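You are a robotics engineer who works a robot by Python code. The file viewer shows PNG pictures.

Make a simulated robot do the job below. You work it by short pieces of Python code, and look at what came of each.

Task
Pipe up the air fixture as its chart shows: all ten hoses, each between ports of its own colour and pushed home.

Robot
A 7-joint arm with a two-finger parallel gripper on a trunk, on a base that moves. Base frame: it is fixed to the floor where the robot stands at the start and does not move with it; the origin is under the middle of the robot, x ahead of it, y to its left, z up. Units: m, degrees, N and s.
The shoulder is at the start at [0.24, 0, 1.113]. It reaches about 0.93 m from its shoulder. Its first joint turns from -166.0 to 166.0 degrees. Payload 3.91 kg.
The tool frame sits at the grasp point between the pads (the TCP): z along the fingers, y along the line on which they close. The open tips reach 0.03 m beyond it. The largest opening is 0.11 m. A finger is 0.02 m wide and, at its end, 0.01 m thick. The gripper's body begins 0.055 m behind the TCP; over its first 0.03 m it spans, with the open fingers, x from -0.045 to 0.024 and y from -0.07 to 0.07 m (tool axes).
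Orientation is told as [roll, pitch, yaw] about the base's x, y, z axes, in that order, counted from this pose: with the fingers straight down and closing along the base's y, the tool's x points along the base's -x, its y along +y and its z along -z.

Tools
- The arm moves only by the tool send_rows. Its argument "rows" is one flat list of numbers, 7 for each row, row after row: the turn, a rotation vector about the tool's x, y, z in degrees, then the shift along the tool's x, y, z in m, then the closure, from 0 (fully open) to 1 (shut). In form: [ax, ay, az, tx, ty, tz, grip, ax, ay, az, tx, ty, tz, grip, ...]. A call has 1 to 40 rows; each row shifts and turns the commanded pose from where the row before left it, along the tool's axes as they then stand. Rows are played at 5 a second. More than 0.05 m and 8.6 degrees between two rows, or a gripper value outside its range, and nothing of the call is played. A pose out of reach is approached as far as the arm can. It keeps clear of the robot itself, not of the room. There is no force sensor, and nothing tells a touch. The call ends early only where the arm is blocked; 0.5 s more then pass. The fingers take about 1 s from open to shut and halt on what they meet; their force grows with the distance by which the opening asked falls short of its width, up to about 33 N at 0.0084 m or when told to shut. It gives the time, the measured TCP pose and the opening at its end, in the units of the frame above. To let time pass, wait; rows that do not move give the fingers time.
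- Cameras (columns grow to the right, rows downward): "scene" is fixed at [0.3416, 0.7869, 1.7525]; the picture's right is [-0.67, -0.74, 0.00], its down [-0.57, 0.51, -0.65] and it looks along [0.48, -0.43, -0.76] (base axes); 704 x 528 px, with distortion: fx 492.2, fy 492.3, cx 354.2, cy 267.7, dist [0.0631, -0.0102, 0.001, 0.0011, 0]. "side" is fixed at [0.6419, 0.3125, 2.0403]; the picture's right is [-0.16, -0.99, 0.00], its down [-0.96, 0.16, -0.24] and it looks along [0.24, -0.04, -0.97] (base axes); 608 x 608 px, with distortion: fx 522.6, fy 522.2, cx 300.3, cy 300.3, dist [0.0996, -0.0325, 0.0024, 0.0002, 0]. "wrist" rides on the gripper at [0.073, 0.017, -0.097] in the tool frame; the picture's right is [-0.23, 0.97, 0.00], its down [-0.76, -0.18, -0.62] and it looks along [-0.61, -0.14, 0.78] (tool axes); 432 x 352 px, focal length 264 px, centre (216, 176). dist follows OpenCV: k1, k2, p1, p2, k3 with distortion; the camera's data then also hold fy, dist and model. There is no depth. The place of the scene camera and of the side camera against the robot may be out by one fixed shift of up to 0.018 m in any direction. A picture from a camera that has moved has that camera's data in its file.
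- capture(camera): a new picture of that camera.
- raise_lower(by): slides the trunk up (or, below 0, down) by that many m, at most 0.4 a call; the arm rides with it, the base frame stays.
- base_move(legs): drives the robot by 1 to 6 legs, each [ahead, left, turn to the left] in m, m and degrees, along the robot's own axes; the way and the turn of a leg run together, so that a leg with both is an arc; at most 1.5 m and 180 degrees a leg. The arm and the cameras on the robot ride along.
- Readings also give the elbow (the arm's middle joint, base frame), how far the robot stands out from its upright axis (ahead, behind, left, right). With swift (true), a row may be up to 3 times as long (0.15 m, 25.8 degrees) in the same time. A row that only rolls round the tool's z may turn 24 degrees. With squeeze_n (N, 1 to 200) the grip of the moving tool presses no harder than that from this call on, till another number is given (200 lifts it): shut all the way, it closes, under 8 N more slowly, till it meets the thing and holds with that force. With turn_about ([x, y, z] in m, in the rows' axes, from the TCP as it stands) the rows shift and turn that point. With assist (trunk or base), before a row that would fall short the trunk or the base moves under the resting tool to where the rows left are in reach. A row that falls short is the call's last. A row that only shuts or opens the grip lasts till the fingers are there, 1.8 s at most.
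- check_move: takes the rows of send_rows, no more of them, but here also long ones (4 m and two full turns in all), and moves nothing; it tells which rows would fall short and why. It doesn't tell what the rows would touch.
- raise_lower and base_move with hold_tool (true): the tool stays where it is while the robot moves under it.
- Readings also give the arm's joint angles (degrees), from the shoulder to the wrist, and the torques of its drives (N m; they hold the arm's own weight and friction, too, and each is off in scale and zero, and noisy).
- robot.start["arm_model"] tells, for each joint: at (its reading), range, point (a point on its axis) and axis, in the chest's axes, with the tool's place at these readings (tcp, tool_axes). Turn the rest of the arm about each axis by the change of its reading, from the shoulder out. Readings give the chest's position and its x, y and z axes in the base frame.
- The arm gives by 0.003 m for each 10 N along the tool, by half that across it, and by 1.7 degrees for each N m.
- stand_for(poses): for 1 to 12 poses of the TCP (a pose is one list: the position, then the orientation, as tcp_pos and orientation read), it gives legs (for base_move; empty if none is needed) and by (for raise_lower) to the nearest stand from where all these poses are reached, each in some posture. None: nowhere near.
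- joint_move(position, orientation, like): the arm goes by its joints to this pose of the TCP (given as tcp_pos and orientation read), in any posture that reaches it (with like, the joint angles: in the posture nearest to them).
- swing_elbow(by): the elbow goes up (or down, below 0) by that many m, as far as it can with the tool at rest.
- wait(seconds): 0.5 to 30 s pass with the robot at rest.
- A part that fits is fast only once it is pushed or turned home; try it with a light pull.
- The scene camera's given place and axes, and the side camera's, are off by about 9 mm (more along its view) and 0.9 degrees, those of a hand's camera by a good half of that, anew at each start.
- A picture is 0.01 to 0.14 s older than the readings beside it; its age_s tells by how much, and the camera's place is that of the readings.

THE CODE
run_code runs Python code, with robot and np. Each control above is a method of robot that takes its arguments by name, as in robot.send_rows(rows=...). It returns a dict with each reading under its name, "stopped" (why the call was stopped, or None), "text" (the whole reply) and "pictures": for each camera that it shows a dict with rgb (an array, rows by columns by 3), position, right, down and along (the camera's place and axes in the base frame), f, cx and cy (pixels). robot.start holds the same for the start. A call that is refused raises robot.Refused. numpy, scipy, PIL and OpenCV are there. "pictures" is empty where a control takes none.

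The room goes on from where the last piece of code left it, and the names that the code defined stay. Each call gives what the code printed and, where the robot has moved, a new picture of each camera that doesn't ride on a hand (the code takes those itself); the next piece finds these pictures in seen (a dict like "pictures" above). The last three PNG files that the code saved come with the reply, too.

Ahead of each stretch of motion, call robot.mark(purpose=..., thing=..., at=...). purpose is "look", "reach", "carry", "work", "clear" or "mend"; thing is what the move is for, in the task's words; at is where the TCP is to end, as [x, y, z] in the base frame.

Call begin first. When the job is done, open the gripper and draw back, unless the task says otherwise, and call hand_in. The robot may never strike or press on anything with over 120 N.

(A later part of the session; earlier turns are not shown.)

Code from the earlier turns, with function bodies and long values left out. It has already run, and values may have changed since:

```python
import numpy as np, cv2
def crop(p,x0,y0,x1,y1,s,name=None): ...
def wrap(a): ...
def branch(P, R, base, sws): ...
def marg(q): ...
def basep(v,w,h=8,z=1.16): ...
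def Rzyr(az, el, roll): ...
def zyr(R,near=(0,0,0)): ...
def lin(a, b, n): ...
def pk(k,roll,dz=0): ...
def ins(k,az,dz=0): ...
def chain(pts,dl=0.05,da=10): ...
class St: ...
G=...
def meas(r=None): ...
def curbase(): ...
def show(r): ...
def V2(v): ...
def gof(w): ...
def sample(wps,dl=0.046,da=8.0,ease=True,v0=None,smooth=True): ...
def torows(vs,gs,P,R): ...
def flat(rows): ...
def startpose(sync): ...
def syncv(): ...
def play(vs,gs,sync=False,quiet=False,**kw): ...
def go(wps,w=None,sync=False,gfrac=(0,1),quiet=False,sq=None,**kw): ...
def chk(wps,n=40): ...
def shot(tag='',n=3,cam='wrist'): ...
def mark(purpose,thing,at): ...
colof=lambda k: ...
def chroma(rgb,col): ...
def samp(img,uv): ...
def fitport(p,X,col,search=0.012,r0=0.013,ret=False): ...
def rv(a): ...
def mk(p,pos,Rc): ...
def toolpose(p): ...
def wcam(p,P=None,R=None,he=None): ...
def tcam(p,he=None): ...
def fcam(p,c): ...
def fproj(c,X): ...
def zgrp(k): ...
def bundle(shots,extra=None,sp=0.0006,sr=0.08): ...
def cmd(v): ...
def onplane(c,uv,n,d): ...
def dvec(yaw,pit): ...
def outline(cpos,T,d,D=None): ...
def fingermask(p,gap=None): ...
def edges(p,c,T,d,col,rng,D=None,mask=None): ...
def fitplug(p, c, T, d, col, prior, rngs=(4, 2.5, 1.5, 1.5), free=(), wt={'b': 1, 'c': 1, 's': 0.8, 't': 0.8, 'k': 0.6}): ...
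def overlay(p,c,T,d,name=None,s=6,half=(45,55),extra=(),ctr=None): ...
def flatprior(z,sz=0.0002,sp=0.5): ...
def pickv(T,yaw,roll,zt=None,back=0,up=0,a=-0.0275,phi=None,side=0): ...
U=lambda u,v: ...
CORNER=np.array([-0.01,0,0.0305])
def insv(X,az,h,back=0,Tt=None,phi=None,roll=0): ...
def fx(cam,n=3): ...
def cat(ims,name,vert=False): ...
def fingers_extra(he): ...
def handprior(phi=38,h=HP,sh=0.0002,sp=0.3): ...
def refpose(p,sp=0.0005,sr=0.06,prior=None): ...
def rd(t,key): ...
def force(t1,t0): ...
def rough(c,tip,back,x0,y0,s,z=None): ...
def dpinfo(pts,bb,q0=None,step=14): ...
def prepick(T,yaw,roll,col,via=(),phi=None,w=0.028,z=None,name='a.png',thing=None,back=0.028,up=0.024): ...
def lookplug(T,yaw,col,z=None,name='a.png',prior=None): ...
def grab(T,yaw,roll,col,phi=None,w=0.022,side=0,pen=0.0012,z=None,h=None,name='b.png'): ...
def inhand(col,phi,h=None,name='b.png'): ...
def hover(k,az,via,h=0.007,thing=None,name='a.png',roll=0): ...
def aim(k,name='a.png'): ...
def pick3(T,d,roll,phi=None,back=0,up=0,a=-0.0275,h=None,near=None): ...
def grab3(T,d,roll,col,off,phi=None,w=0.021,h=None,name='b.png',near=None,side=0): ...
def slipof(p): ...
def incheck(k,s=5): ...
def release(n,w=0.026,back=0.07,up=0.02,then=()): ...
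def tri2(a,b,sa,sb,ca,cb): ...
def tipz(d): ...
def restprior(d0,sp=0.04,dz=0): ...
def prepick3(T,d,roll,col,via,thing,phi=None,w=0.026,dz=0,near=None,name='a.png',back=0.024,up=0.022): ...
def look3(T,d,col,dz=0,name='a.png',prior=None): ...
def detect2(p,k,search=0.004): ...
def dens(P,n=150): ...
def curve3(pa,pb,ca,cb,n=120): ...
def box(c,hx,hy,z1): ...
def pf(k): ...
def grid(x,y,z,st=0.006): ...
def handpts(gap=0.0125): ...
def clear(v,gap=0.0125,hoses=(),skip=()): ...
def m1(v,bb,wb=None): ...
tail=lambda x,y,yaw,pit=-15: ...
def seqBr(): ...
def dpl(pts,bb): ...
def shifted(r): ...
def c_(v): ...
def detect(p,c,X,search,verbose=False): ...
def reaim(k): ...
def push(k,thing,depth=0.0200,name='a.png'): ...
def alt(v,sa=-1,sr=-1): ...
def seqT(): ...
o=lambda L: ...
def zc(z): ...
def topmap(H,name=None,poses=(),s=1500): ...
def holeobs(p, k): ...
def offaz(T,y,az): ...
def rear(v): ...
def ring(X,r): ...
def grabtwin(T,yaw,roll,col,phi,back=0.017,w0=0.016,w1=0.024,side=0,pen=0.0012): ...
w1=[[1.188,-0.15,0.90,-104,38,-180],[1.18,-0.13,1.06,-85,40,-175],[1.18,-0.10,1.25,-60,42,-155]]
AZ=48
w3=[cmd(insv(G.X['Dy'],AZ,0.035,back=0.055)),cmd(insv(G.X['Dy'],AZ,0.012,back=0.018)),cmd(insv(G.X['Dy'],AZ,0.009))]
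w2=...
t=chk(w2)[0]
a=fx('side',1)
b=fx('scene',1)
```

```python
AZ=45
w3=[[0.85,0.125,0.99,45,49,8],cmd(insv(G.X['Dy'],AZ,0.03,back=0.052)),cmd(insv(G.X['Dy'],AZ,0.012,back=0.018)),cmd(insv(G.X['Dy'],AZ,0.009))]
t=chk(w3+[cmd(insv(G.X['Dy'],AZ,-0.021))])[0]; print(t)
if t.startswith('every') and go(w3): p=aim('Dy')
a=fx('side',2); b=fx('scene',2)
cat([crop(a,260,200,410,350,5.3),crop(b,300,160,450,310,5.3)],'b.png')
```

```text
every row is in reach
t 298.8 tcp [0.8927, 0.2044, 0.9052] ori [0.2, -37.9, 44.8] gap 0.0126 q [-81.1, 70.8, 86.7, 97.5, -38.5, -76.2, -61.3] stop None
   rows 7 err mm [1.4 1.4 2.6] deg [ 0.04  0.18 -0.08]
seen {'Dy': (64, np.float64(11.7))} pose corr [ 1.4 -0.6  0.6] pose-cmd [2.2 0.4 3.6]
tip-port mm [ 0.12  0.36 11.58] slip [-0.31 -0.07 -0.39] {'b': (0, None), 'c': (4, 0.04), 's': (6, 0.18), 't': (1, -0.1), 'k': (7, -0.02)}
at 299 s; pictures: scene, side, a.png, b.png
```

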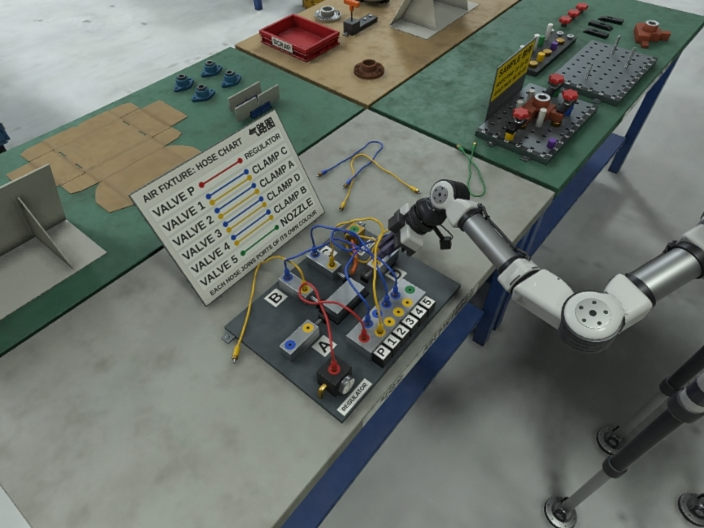

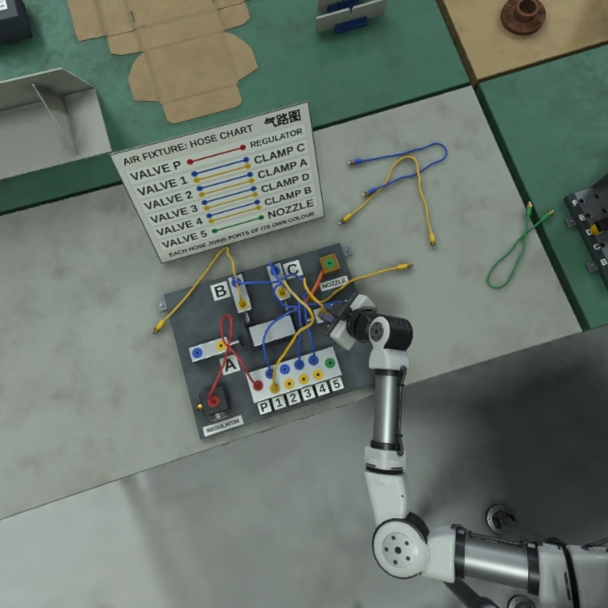

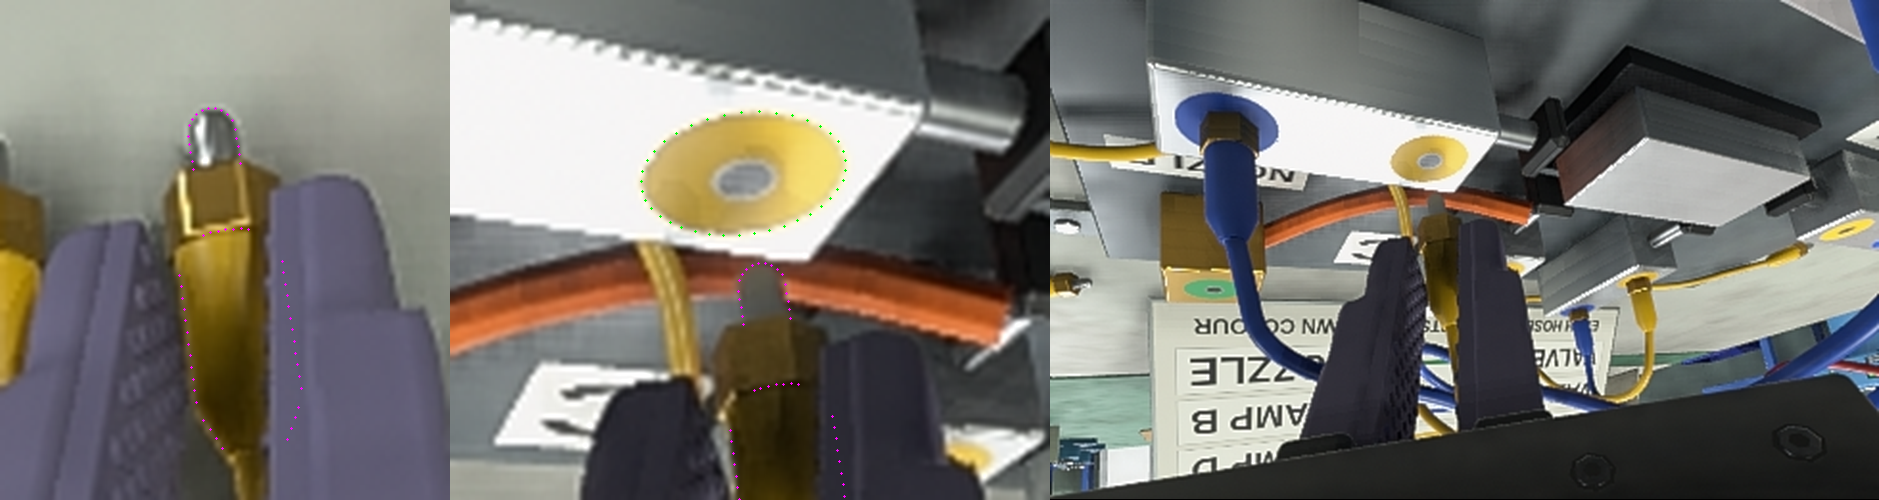

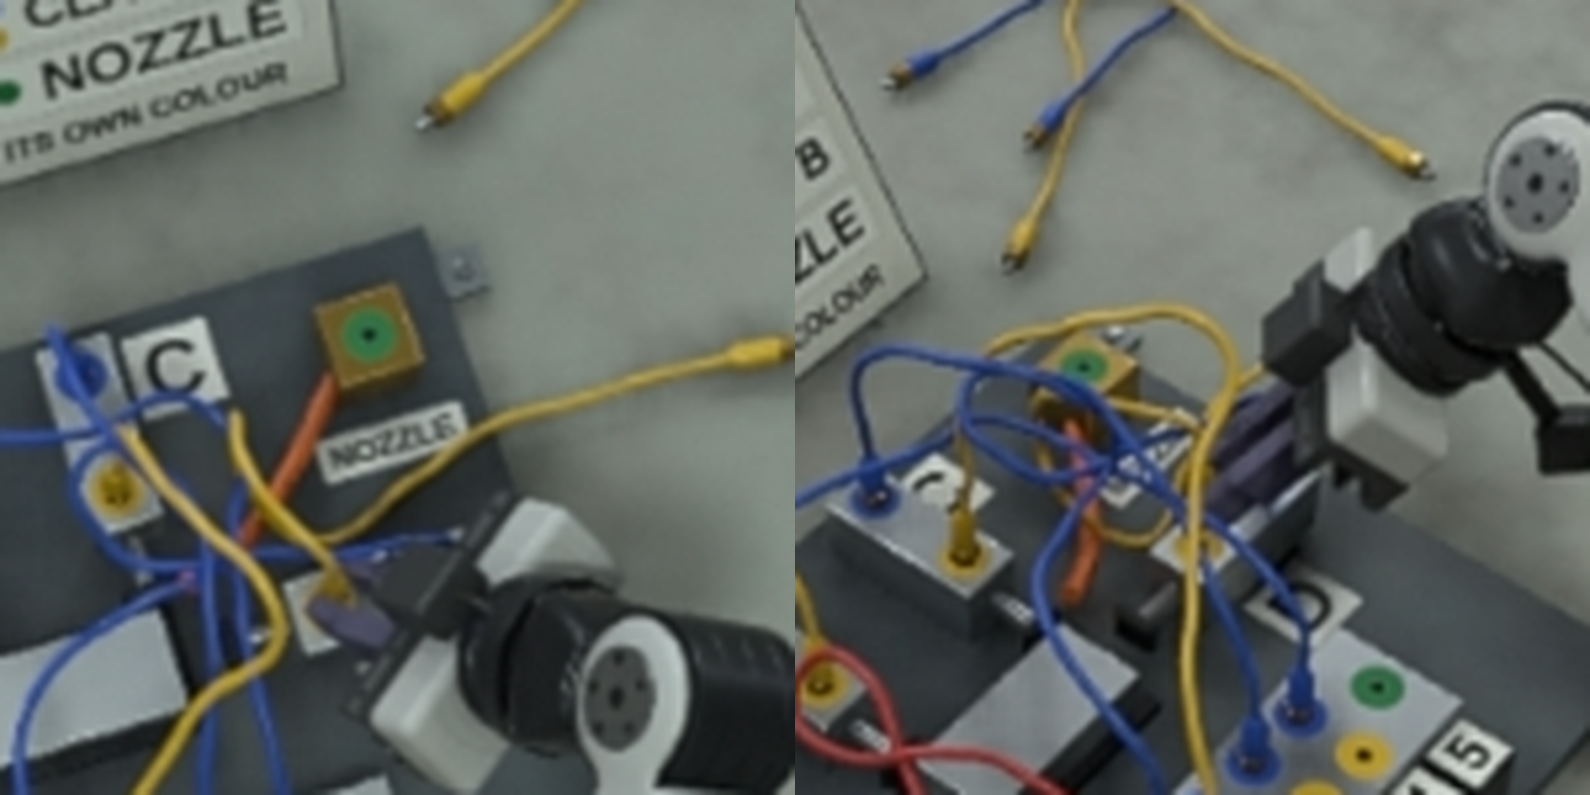

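```python
p=G.shots[-1]
sv=set(G.done); G.done=set()
detect(p,wcam(p),G.X,0.005,verbose=True); G.done=sv
print({k:(o_['n'],o_['r']) for k,o_ in p['obs'].items()})
P_,R_=refpose(p); print((P_+R_@G.Tt-G.X['Dy'])*1000)
im=overlay(p,wcam(p),P_+R_@G.Tt,R_@G.dt,'a.png',s=5,half=(130,70),extra=[(ring(G.X[k],0.0121),(0,255,0)) for k in ('Dy','Db','N')],ctr=np.array([150,90]))
```

```text
{'Db': (52, np.float64(0.011993810493213892)), 'Dy': (64, np.float64(0.01176921329774843))}
[-0.0026  0.2656 11.6797]
at 299 s; pictures: a.png
```

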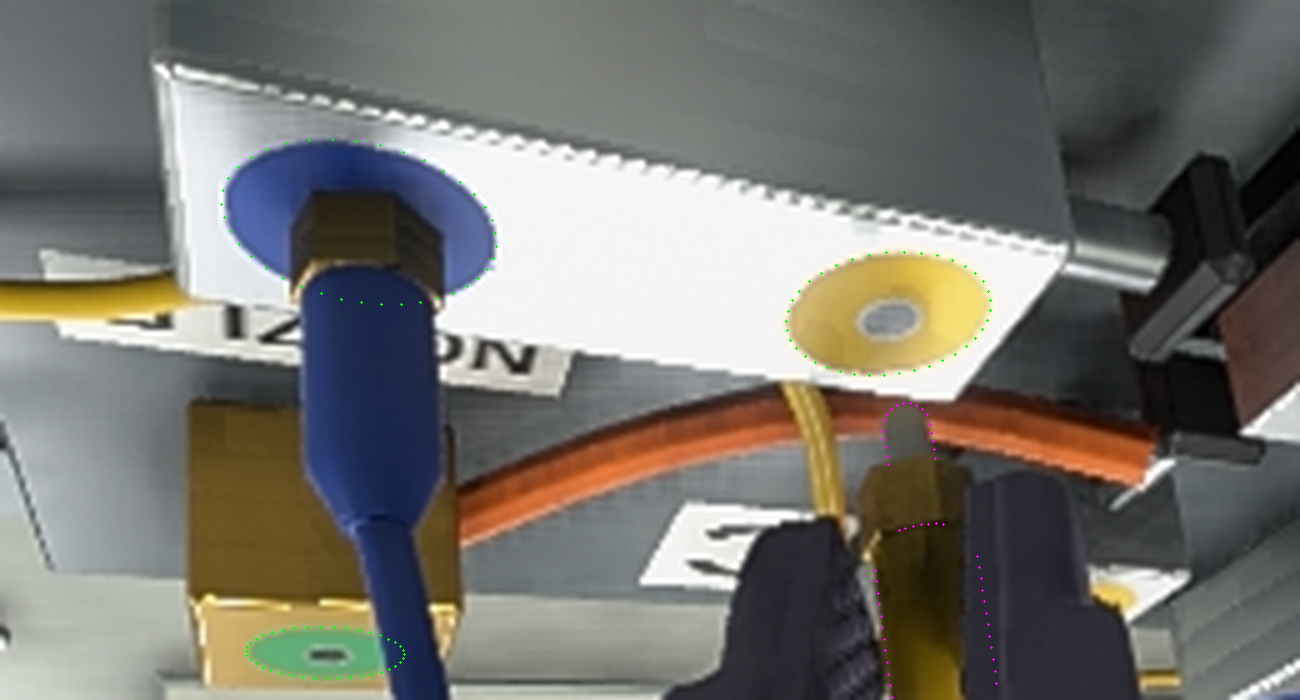

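```python
G.e=P_+R_@G.Tt-G.X['Dy']
ok=push('Dy','yellow plug into clamp D'); print(ok,G.done)
```

```text
slip reading before -0.5 bias 0.6
  seen 1 tip-port mm [ 0.36  0.6  -9.28] slip mm -0.6 F [-4.4 -4.7 21. ] gap 0.0126
  hand at -9.88
  seen 1 tip-port mm [ 0.29  0.79 -9.14] slip mm -0.7 F [ 0.6  1.2 -4.1] gap 0.0126
t 301.6 tcp [0.8923, 0.2049, 0.8838] ori [0.3, -37.9, 44.6] gap 0.0126 q [-81.0, 69.6, 88.2, 96.5, -36.9, -74.6, -61.8] stop None
  hand at -9.84
True {'Bb', 'Cy', '1y', 'Db', '3b', 'Dy', 'P', 'By', '1b', '4b', 'R', 'Cb'}
at 302 s; pictures: scene, side, a.png
```

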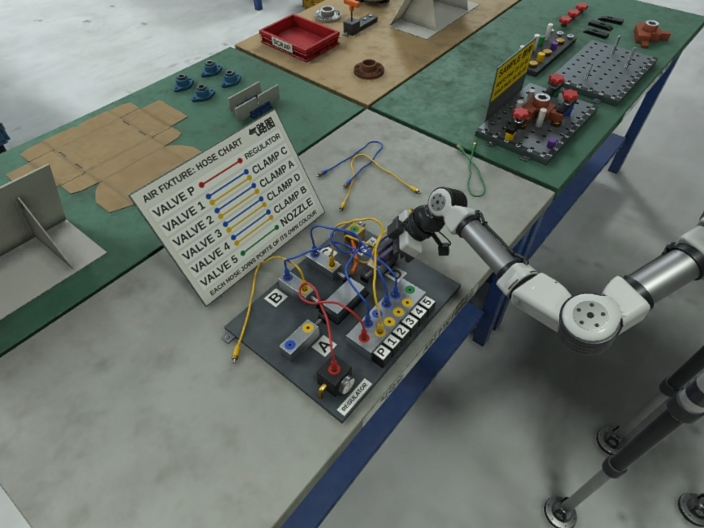

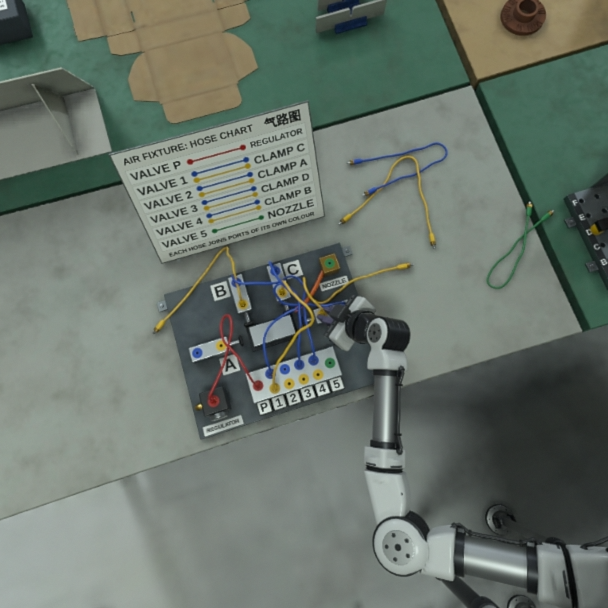

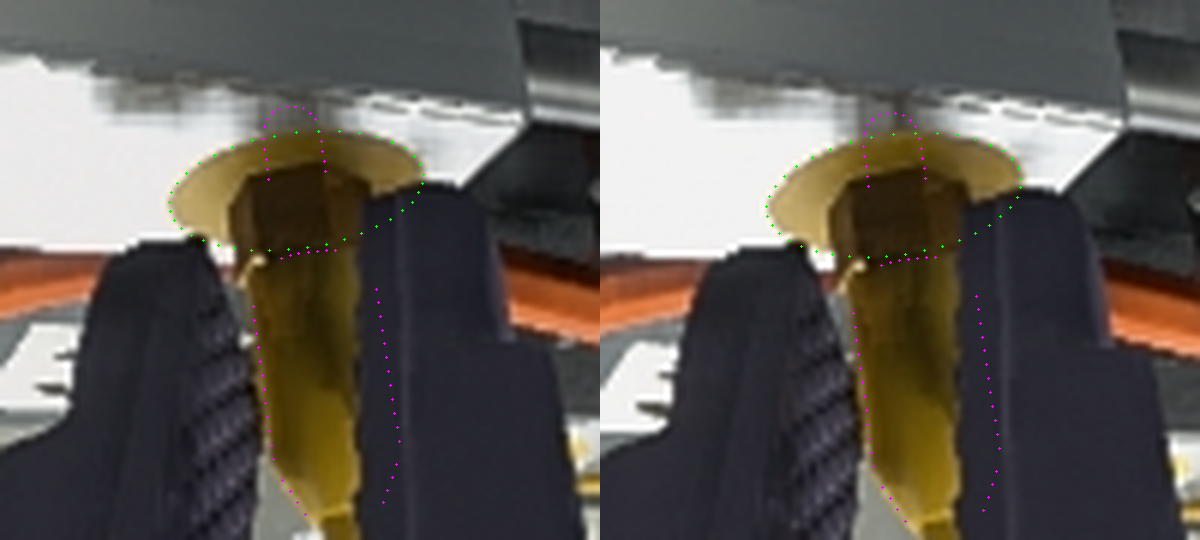

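```python
vn=G.v0+[0,0,G.n,0,0,0]; z_=V2(vn)[1][:,2]
mark('clear','yellow plug in clamp D',vn[:3]-0.065*z_+[0,0,0.02])
release(G.n,w=0.023,back=0.065,up=0.02)
a=fx('side',4); b=fx('scene',4)
cat([crop(a,365,240,425,300,12),crop(a,265,240,375,350,6.5)],'b.png'); crop(b,300,180,440,300,8,'a.png')
```

```text
t 304.0 tcp [0.8664, 0.1768, 0.9534] ori [0.1, -38.0, 44.9] gap 0.0224 q [-83.7, 73.6, 84.1, 107.2, -41.6, -83.6, -64.1] stop None
   rows 6 err mm [3.4 2.3 0.6] deg [ 0.06  0.06 -0.04]
at 304 s; pictures: scene, side, b.png, a.png
```

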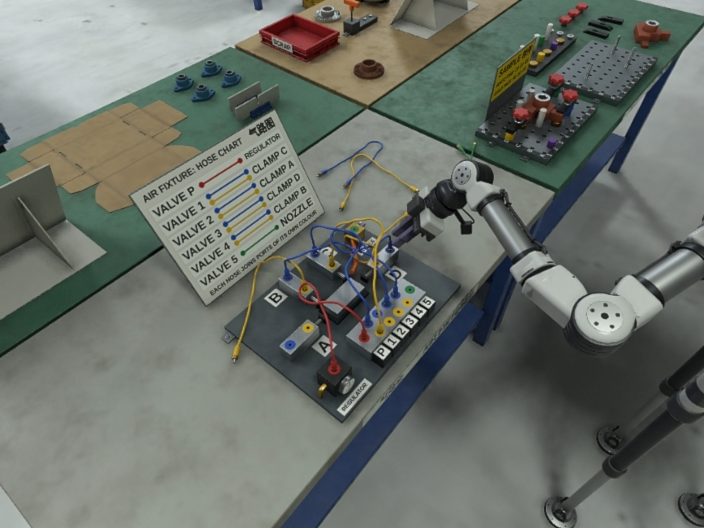

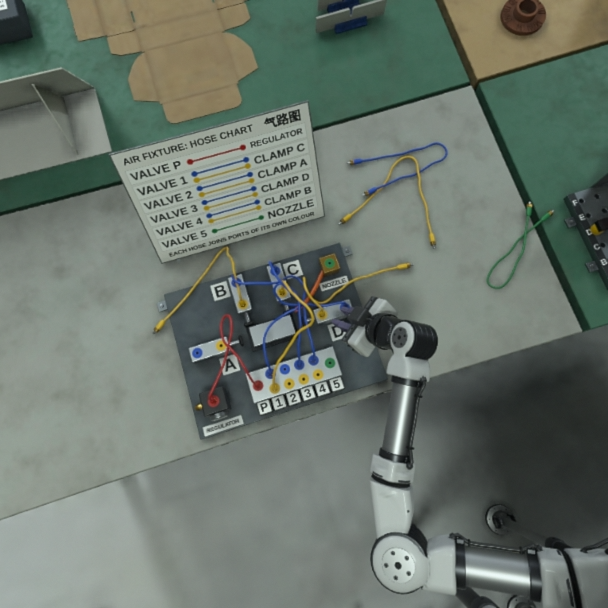

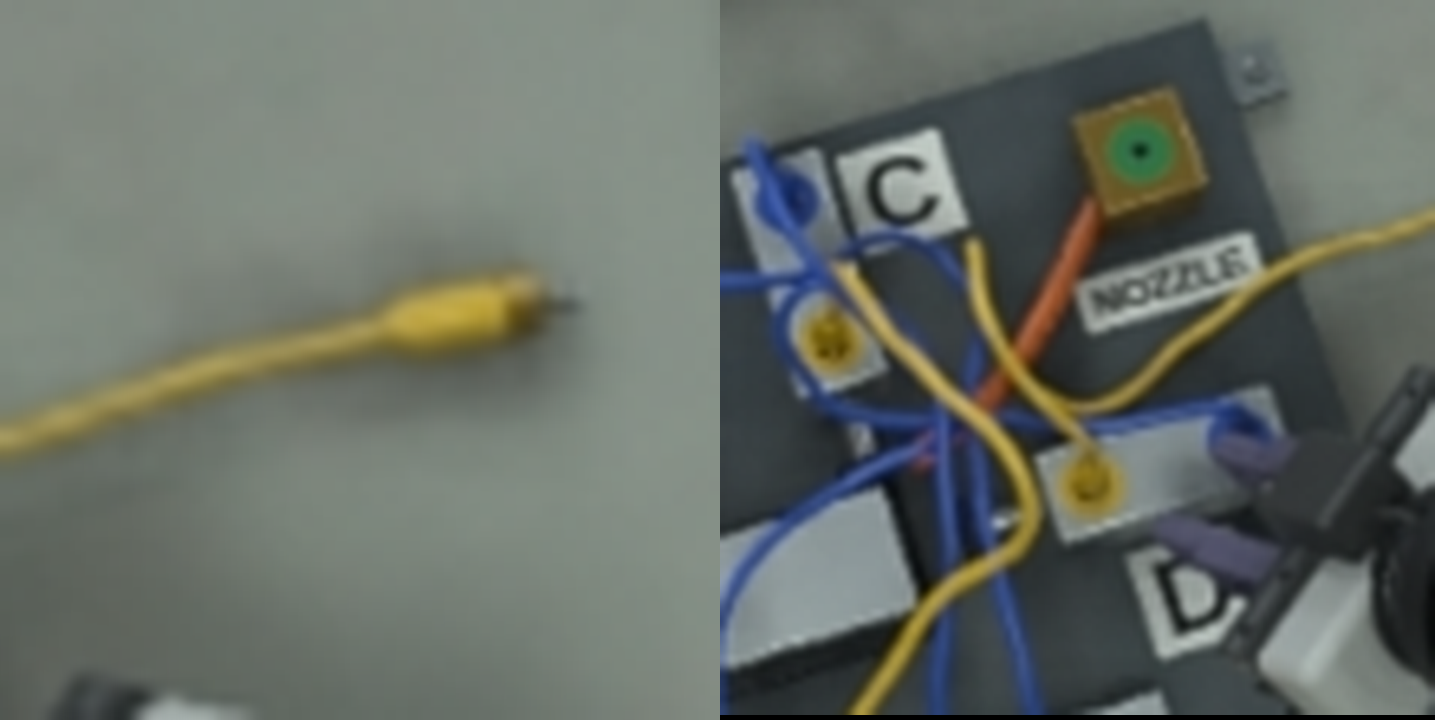

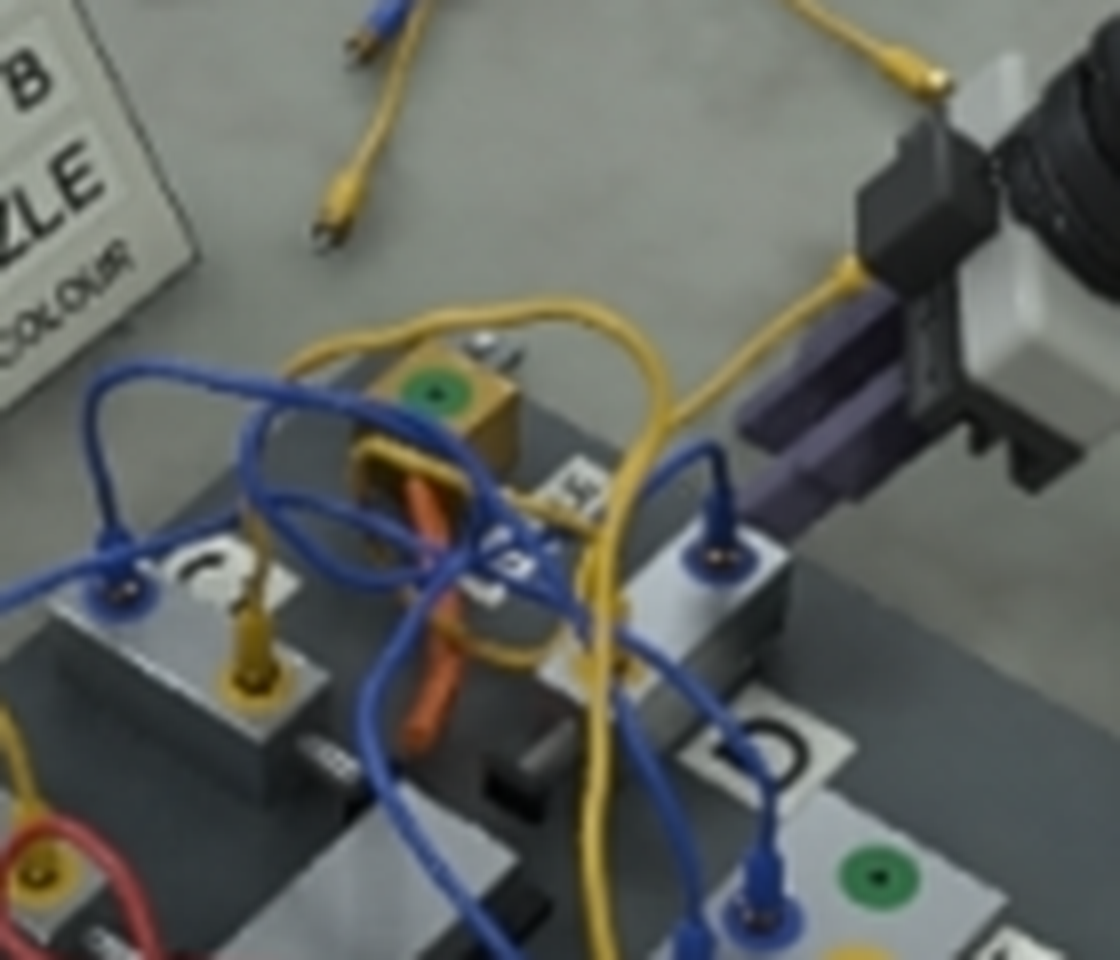

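```python
TD,yD=rough(a,(580,303),(383,326),365,240,12); print(TD,yD)
w1=[[0.90,0.10,1.01,10,58,-65],[0.98,0.06,0.97,-55,52,-145]]
for az,ph in ((yD,38),(yD,43),(yD+5,40),(yD+10,40)):
    print(az,ph,chk(w1+[cmd(pickv(offaz(TD,yD,az),az,-180,phi=ph,back=0.028,up=0.024)),cmd(pickv(offaz(TD,yD,az),az,-180,phi=ph,up=-0.001))])[0][:230],clear(pickv(offaz(TD,yD,az),az,-180,phi=ph),0.026))
for bx,by in [(0.12,-0.08),(0.12,-0.03),(0.10,-0.05),(0.14,-0.1),(0.123,-0.168)]:
    bb=(bx,by,0.9,1.16)
    print(bx,by,m1(pickv(TD,yD,-180,phi=41),bb),m1(pickv(TD,yD,-180,phi=41,back=0.028,up=0.024),bb),m1(insv(G.X['3y'],12,0),bb))
```

```text
[ 1.0032 -0.0299  0.8058] -92.73961097190652
-92.73961097190652 38 would fall short: row 15, 16 (row 15: the arm is stretched; short by 0.032 m and 7.0 degrees; no clear posture reaches the last pose from here; it does with the base 0.071 m ahead and 0.071 to the left; it does with the tool turne {'fing': '0 bench', 'body': '20 box9', 'cam': '110 Db', 'wrist': '20 box3'}
-92.73961097190652 43 would fall short: row 15, 16 (row 15: the arm is stretched; short by 0.026 m and 5.0 degrees; no clear posture reaches the last pose from here; it does with the base 0.1 m ahead and 0.0 to the left; it does with the tool turned by {'fing': '0 bench', 'body': '28 box9', 'cam': '123 Db', 'wrist': '33 box3'}
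-87.73961097190652 40 would fall short: row 15, 16 (row 15: the arm is stretched; short by 0.016 m and 3.0 degrees; the last pose is in reach with the trunk moved by -0.1 m; with assist the robot looks for a place from which the rows are in reach) {'fing': '0 bench', 'body': '24 box9', 'cam': '114 Db', 'wrist': '26 box3'}
-82.73961097190652 40 would fall short: row 16 (row 16: the arm is stretched; short by 0.032 m and 2.0 degrees; the last pose is in reach with the trunk moved by -0.05 m; with assist the robot looks for a place from which the rows are in reach) {'fing': '0 bench', 'body': '25 box9', 'cam': '115 Db', 'wrist': '29 box3'}
0.12 -0.08 -99 -99 44.52909550852979
0.12 -0.03 31.448009358149136 28.91864716814476 43.76103686256716
0.1 -0.05 -99 -99 44.31989740778066
0.14 -0.1 27.73489130058131 22.258641755532125 44.6218509159662
0.123 -0.168 -99 -99 46.39541277973072
at 304 s; pictures: scene, side
```

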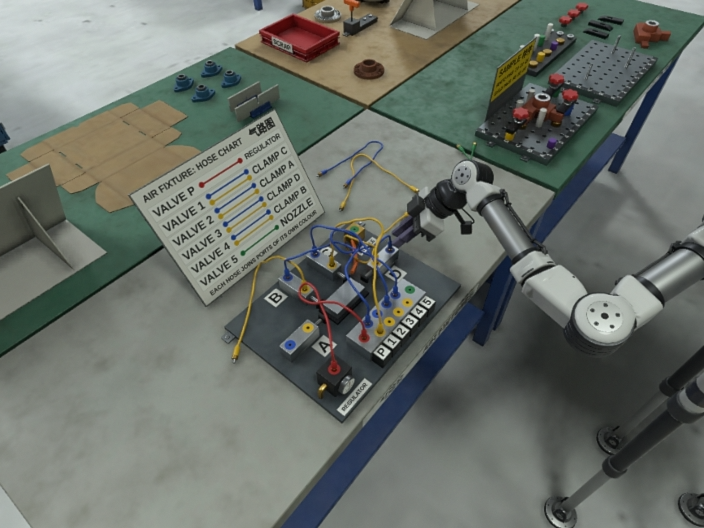

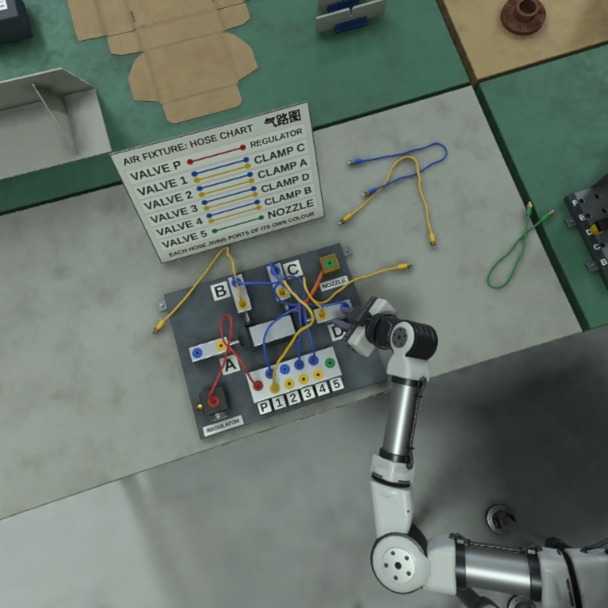

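```python
mark('reach','yellow hose from clamp D, free end',pickv(TD,yD,-180,phi=41))
w1=[[0.87,0.10,1.0,15,55,-55],[0.93,0.02,0.95,-75,47,-165]]
t=chk(w1)[0]; print(t)
if t.startswith('every') and go(w1,w=0.028):
    shifted(robot.base_move(legs=[[0.065,0.045,0]]))
    t=chk([cmd(pickv(TD,yD,-180,phi=41,back=0.045,up=0.07)),cmd(pickv(TD,yD,-180,phi=41,back=0.028,up=0.024)),cmd(pickv(TD,yD,-180,phi=41,up=-0.001))])[0]; print(t)
    if t.startswith('every'): res=prepick(TD,yD,-180,'y',phi=41,w=0.028); print(G.r['elbow'])
```

```text
every row is in reach
t 307.6 tcp [0.9316, 0.0227, 0.9515] ori [-13.4, 41.3, 84.6] gap 0.0276 q [-58.8, 60.8, 54.9, 71.7, -91.5, -97.0, -95.3] stop None
   rows 15 err mm [1.6 2.7 1.5] deg [-0.08  0.14 -0.39]
t 309.0 tcp [0.9969, 0.067, 0.9516] ori [-13.4, 41.3, 84.7] gap 0.0276 q [-58.8, 60.7, 55.0, 71.8, -91.5, -97.0, -95.4] stop None
[0.1851, -0.1164, 1.0] [0.3278, -0.1182, 1.1658] [-0.68, 0.002]
every row is in reach
t 311.0 tcp [1.0062, 0.0427, 0.8516] ori [-0.3, 49.0, 87.1] gap 0.0276 q [-47.3, 59.8, 55.2, 47.6, -93.6, -101.1, -82.0] stop None
   rows 5 err mm [1.6 0.8 0.9] deg [-0.01 -0.2   0.07]
plug [ 1.0033 -0.0303  0.806 ] yaw -89.1 {'b': (24, -0.18), 'c': (8, -0.05), 's': (9, -0.05), 't': (7, -0.04), 'k': (4, 0.24)} | free fit z 0.8074 pitch -0.6 | pose-cmd [1.9 0.7 1.5]
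[0.6633, 0.103, 0.9999]
at 311 s; pictures: scene, side, a.png
```

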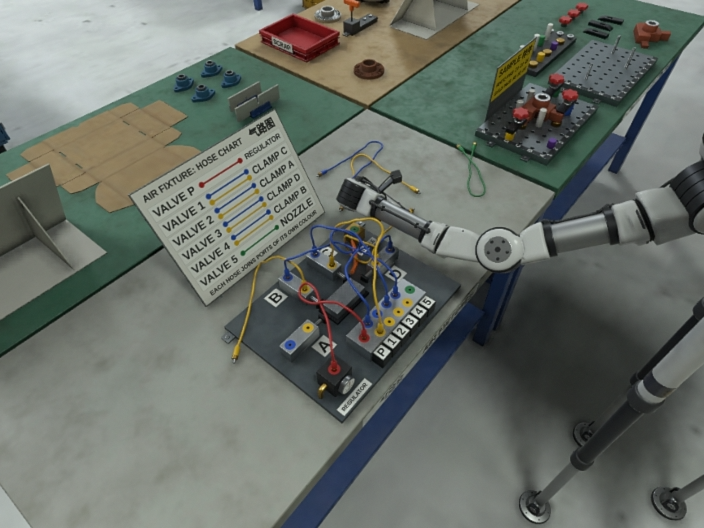

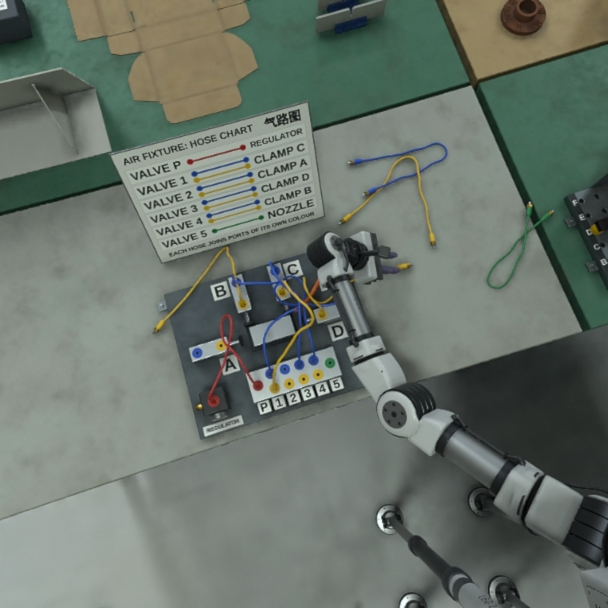

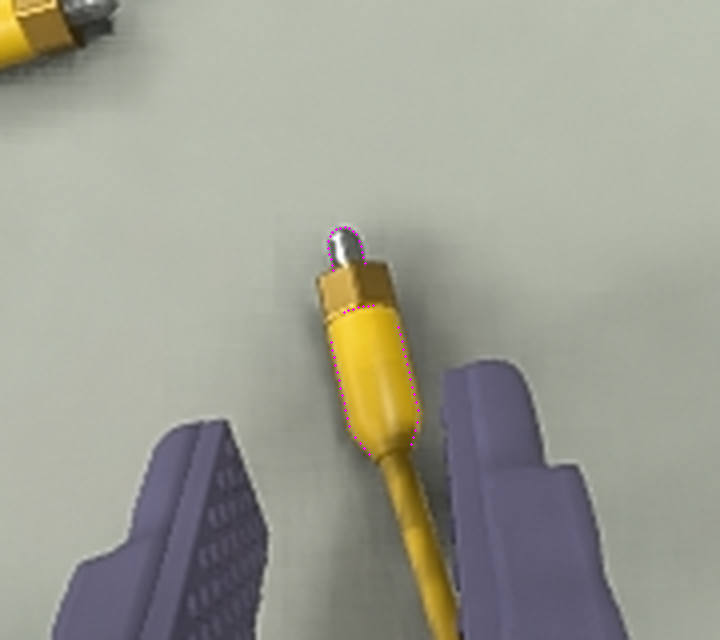

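```python
ok=grab(res[0],res[1],-180,'y',phi=41); print(ok)
if ok:
    mark('carry','yellow hose from clamp D to valve 3',insv(G.X['3y'],12,-0.01))
    w1=[[1.0,0.02,0.90,-87,41,-180],[0.98,0.05,1.02,-55,48,-135],[0.95,0.11,1.08,-15,50,-55]]
    t=chk(w1)[0]; print(t)
    if t.startswith('every') and go(w1):
        shifted(robot.base_move(legs=[[-0.105,0.0,0]]))
a=fx('side',2); b=fx('scene',2)
cat([crop(a,200,220,400,420,4),crop(b,260,170,460,370,4)],'a.png')
```

```text
t 312.6 tcp [1.002, 0.0158, 0.8271] ori [0.0, 48.8, 90.7] gap 0.011 q [-49.9, 55.1, 57.7, 55.2, -92.7, -95.7, -87.4] stop None
   rows 6 err mm [1.2 2.8 1.9] deg [ 0.2   0.   -0.21]
in hand [13.8565 -0.5677 49.386 ] a 29.9 dy -0.013 {'b': (0, None), 'c': (2, 0.06), 's': (10, -0.03), 't': (9, 0.14), 'k': (2, -0.27)} gap 0.011 pose-cmd [2.  2.4 2.2] corner z 0.7998
False
at 313 s; pictures: scene, side, b.png, a.png
```

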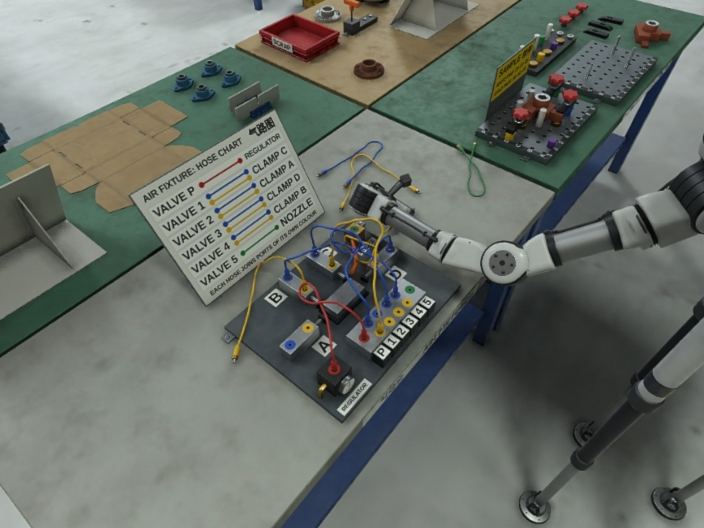

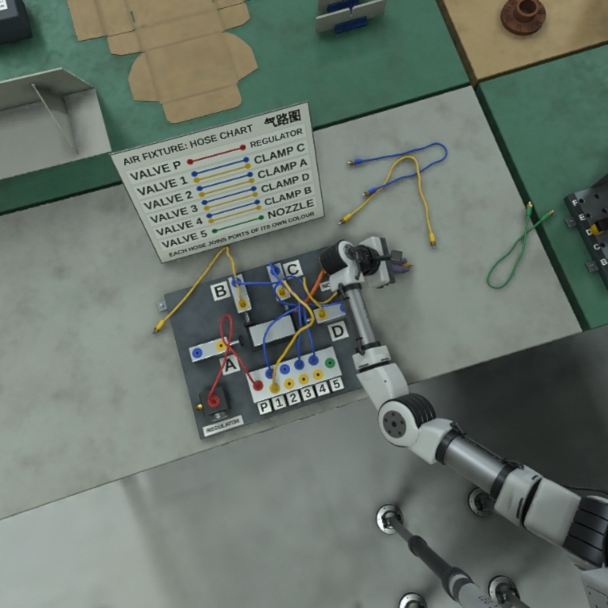

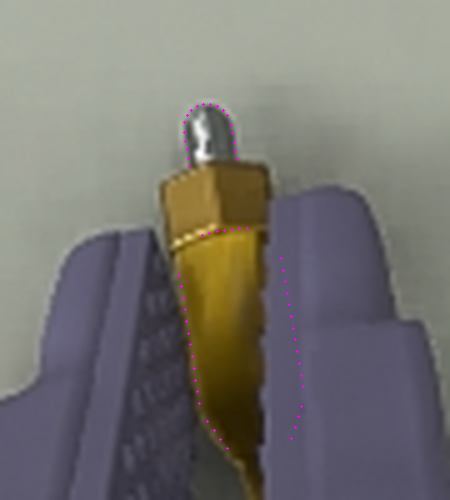

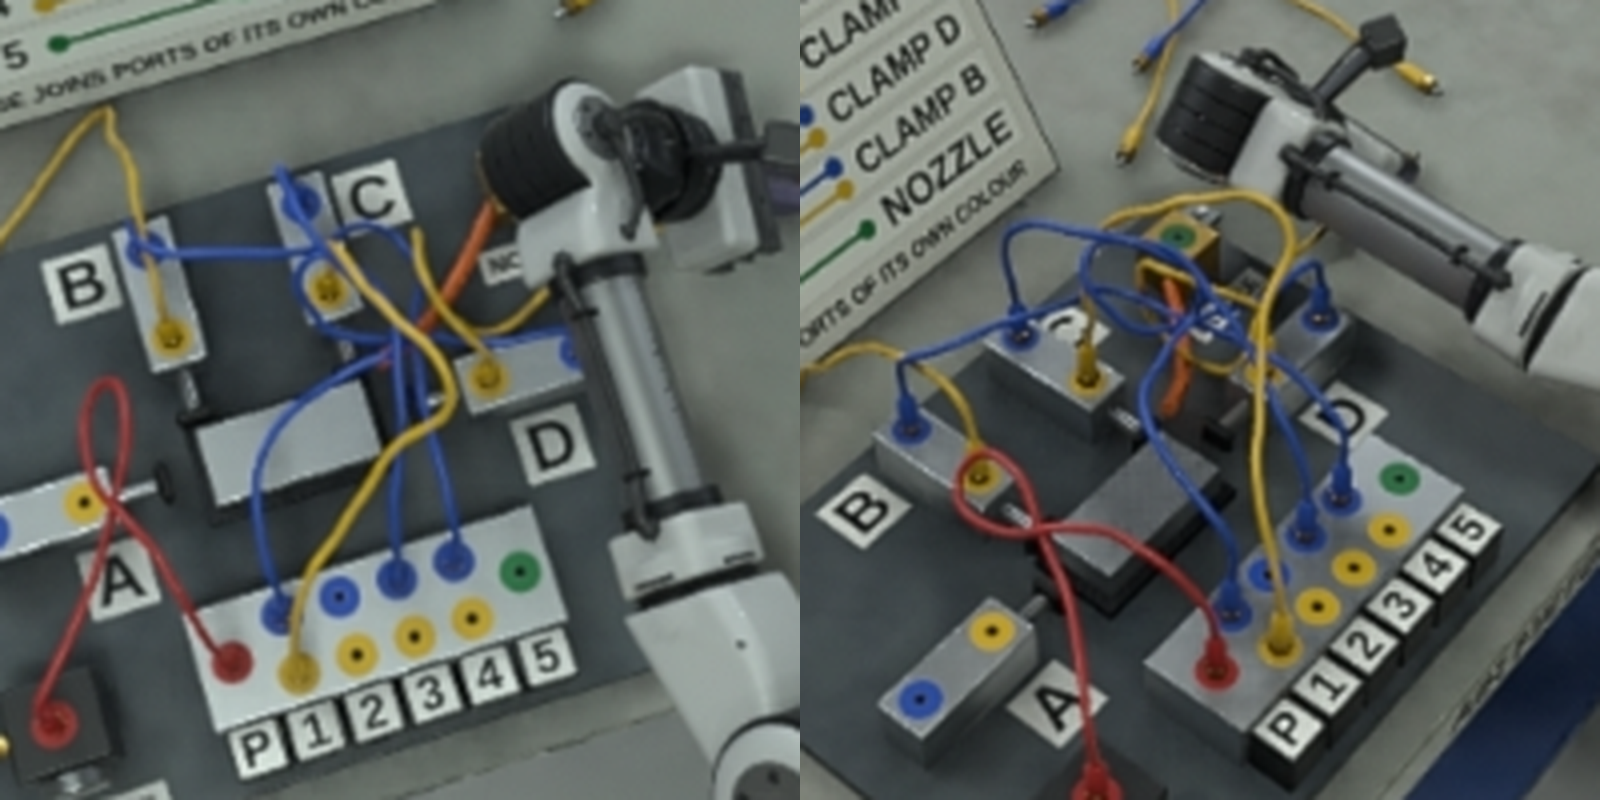

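```python
inhand('y',41,0.0064); p=G.grip
up_=np.array([np.cos(np.radians(41)),0,-np.sin(np.radians(41))])
t2,d2_,_,info=fitplug(p,tcam(p),G.Tt,G.dt,'y',handprior(41,0.0064,0.004,4)); print('free h %.2f phi %.1f'%((t2-0.028*d2_-CORNER)@up_*1000,np.degrees(np.arctan2(d2_[0],d2_[2]))),info)
mark('carry','yellow hose from clamp D to valve 3',insv(G.X['3y'],12,-0.01))
w1=[[1.0,0.02,0.90,-87,41,-180],[0.98,0.05,1.02,-55,48,-135],[0.95,0.11,1.08,-15,50,-55]]
t=chk(w1)[0]; print(t)
if t.startswith('every') and go(w1):
    shifted(robot.base_move(legs=[[-0.105,0.0,0]]))
a=fx('side',2); b=fx('scene',2)
cat([crop(a,200,220,400,420,4),crop(b,260,170,460,370,4)],'a.png')
p=shot('c'); t2,d2_,_,info=fitplug(p,tcam(p),G.Tt,G.dt,'y',handprior(41,0.0064,0.004,4)); print((t2-G.Tt)*1000,info); cat([G.gim,overlay(p,tcam(p),G.Tt,G.dt,None,s=5,half=(45,50))],'b.png')
```

```text
in hand [14.1391 -0.453  48.5585] a 29.5 dy -0.016 {'b': (0, None), 'c': (2, 0.1), 's': (10, -0.01), 't': (9, 0.08), 'k': (1, 0.07)} gap 0.011 pose-cmd [2.  2.4 2.2] corner z 0.7998
free h 4.52 phi 40.2 {'b': (0, None), 'c': (2, 0.03), 's': (10, -0.04), 't': (9, 0.05), 'k': (3, -0.02)}
every row is in reach
t 316.0 tcp [0.9505, 0.1093, 1.081] ori [-34.5, -21.5, 46.8] gap 0.0109 q [-76.2, 65.4, 57.5, 108.3, -70.4, -86.5, -57.6] stop None
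   rows 15 err mm [ 0.5 -0.7  1. ] deg [-0.1   0.09  0.01]
t 317.6 tcp [0.8461, 0.1064, 1.0829] ori [-34.6, -21.9, 46.8] gap 0.0109 q [-76.2, 65.4, 57.6, 108.5, -70.2, -86.5, -57.6] stop None
[0.0827, -0.1218, 1.0] [0.2221, -0.1195, 1.1644] [-0.68, 0.002]
[-0.7557 -0.2899  1.7869] {'b': (0, None), 'c': (2, 0.03), 's': (10, 0.11), 't': (9, -0.02), 'k': (5, 0.04)}
at 318 s; pictures: scene, side, a.png, b.png
```

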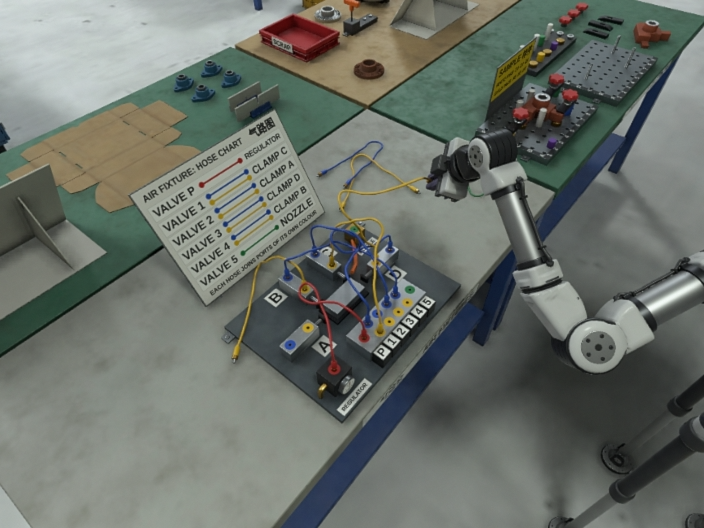

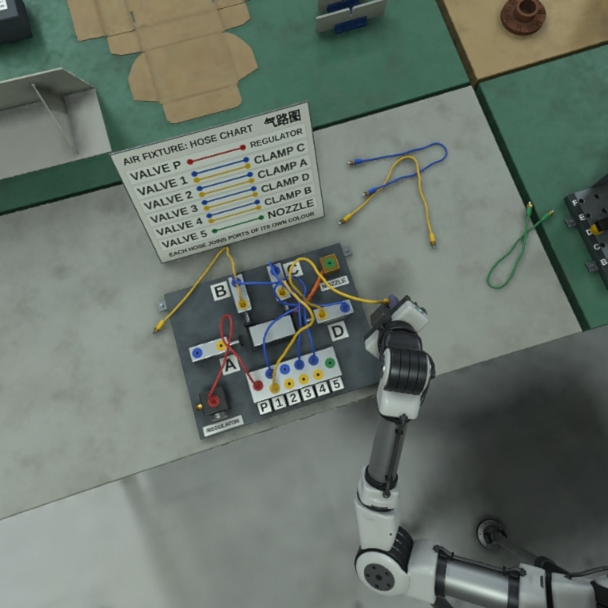

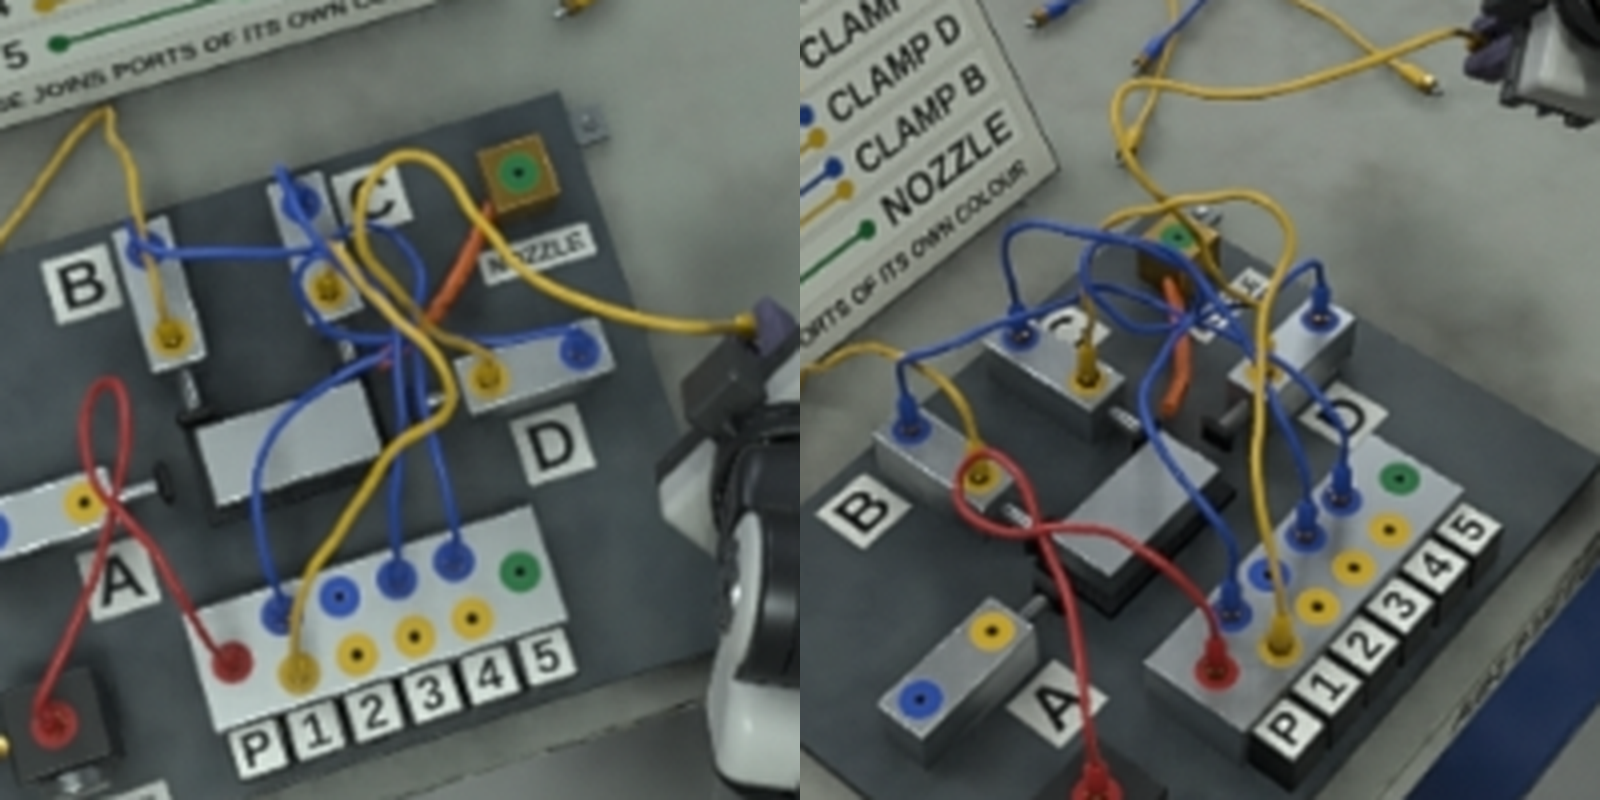

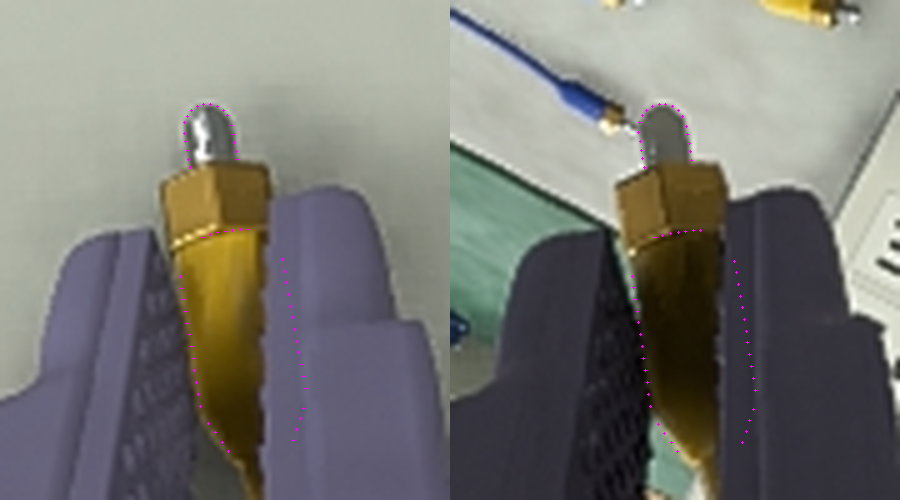

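```python
t_,_,_,info=fitplug(G.grip,tcam(G.grip),G.Tt,G.dt,'y',handprior(41,0.0060)); G.Tt=t_; print(t_*1000,info)
via=[[0.745,0.23,1.02,6,49,-12]]
t=chk(via+[cmd(insv(G.X['3y'],10,0.03)),cmd(insv(G.X['3y'],10,-0.022))])[0]; print(t)
if t.startswith('every'): p=hover('3y',10,via,h=0.009)
```

```text
[13.9779 -0.5216 49.0379] {'b': (0, None), 'c': (2, 0.1), 's': (10, -0.02), 't': (9, 0.1), 'k': (2, -0.39)}
every row is in reach
t 320.5 tcp [0.7447, 0.2841, 0.9077] ori [0.2, -40.9, 10.1] gap 0.0109 q [-104.2, 52.2, 75.7, 106.6, -55.1, -70.2, -0.1] stop None
   rows 8 err mm [0.5 1.4 1. ] deg [0.13 0.12 0.23]
seen {'2b': (72, np.float64(11.78)), '5': (72, np.float64(11.84)), '2y': (72, np.float64(11.78)), '3y': (72, np.float64(11.72)), '4y': (72, np.float64(11.77))} pose corr [ 0.1 -0.7  0.6] pose-cmd [0.9 0.6 2.6]
tip-port mm [-1.17  0.84 10.62] slip [-0.16  0.04 -0.53] {'b': (0, None), 'c': (2, 0.14), 's': (3, 0.03), 't': (8, -0.23), 'k': (5, 0.47)}
at 321 s; pictures: scene, side, a.png
```

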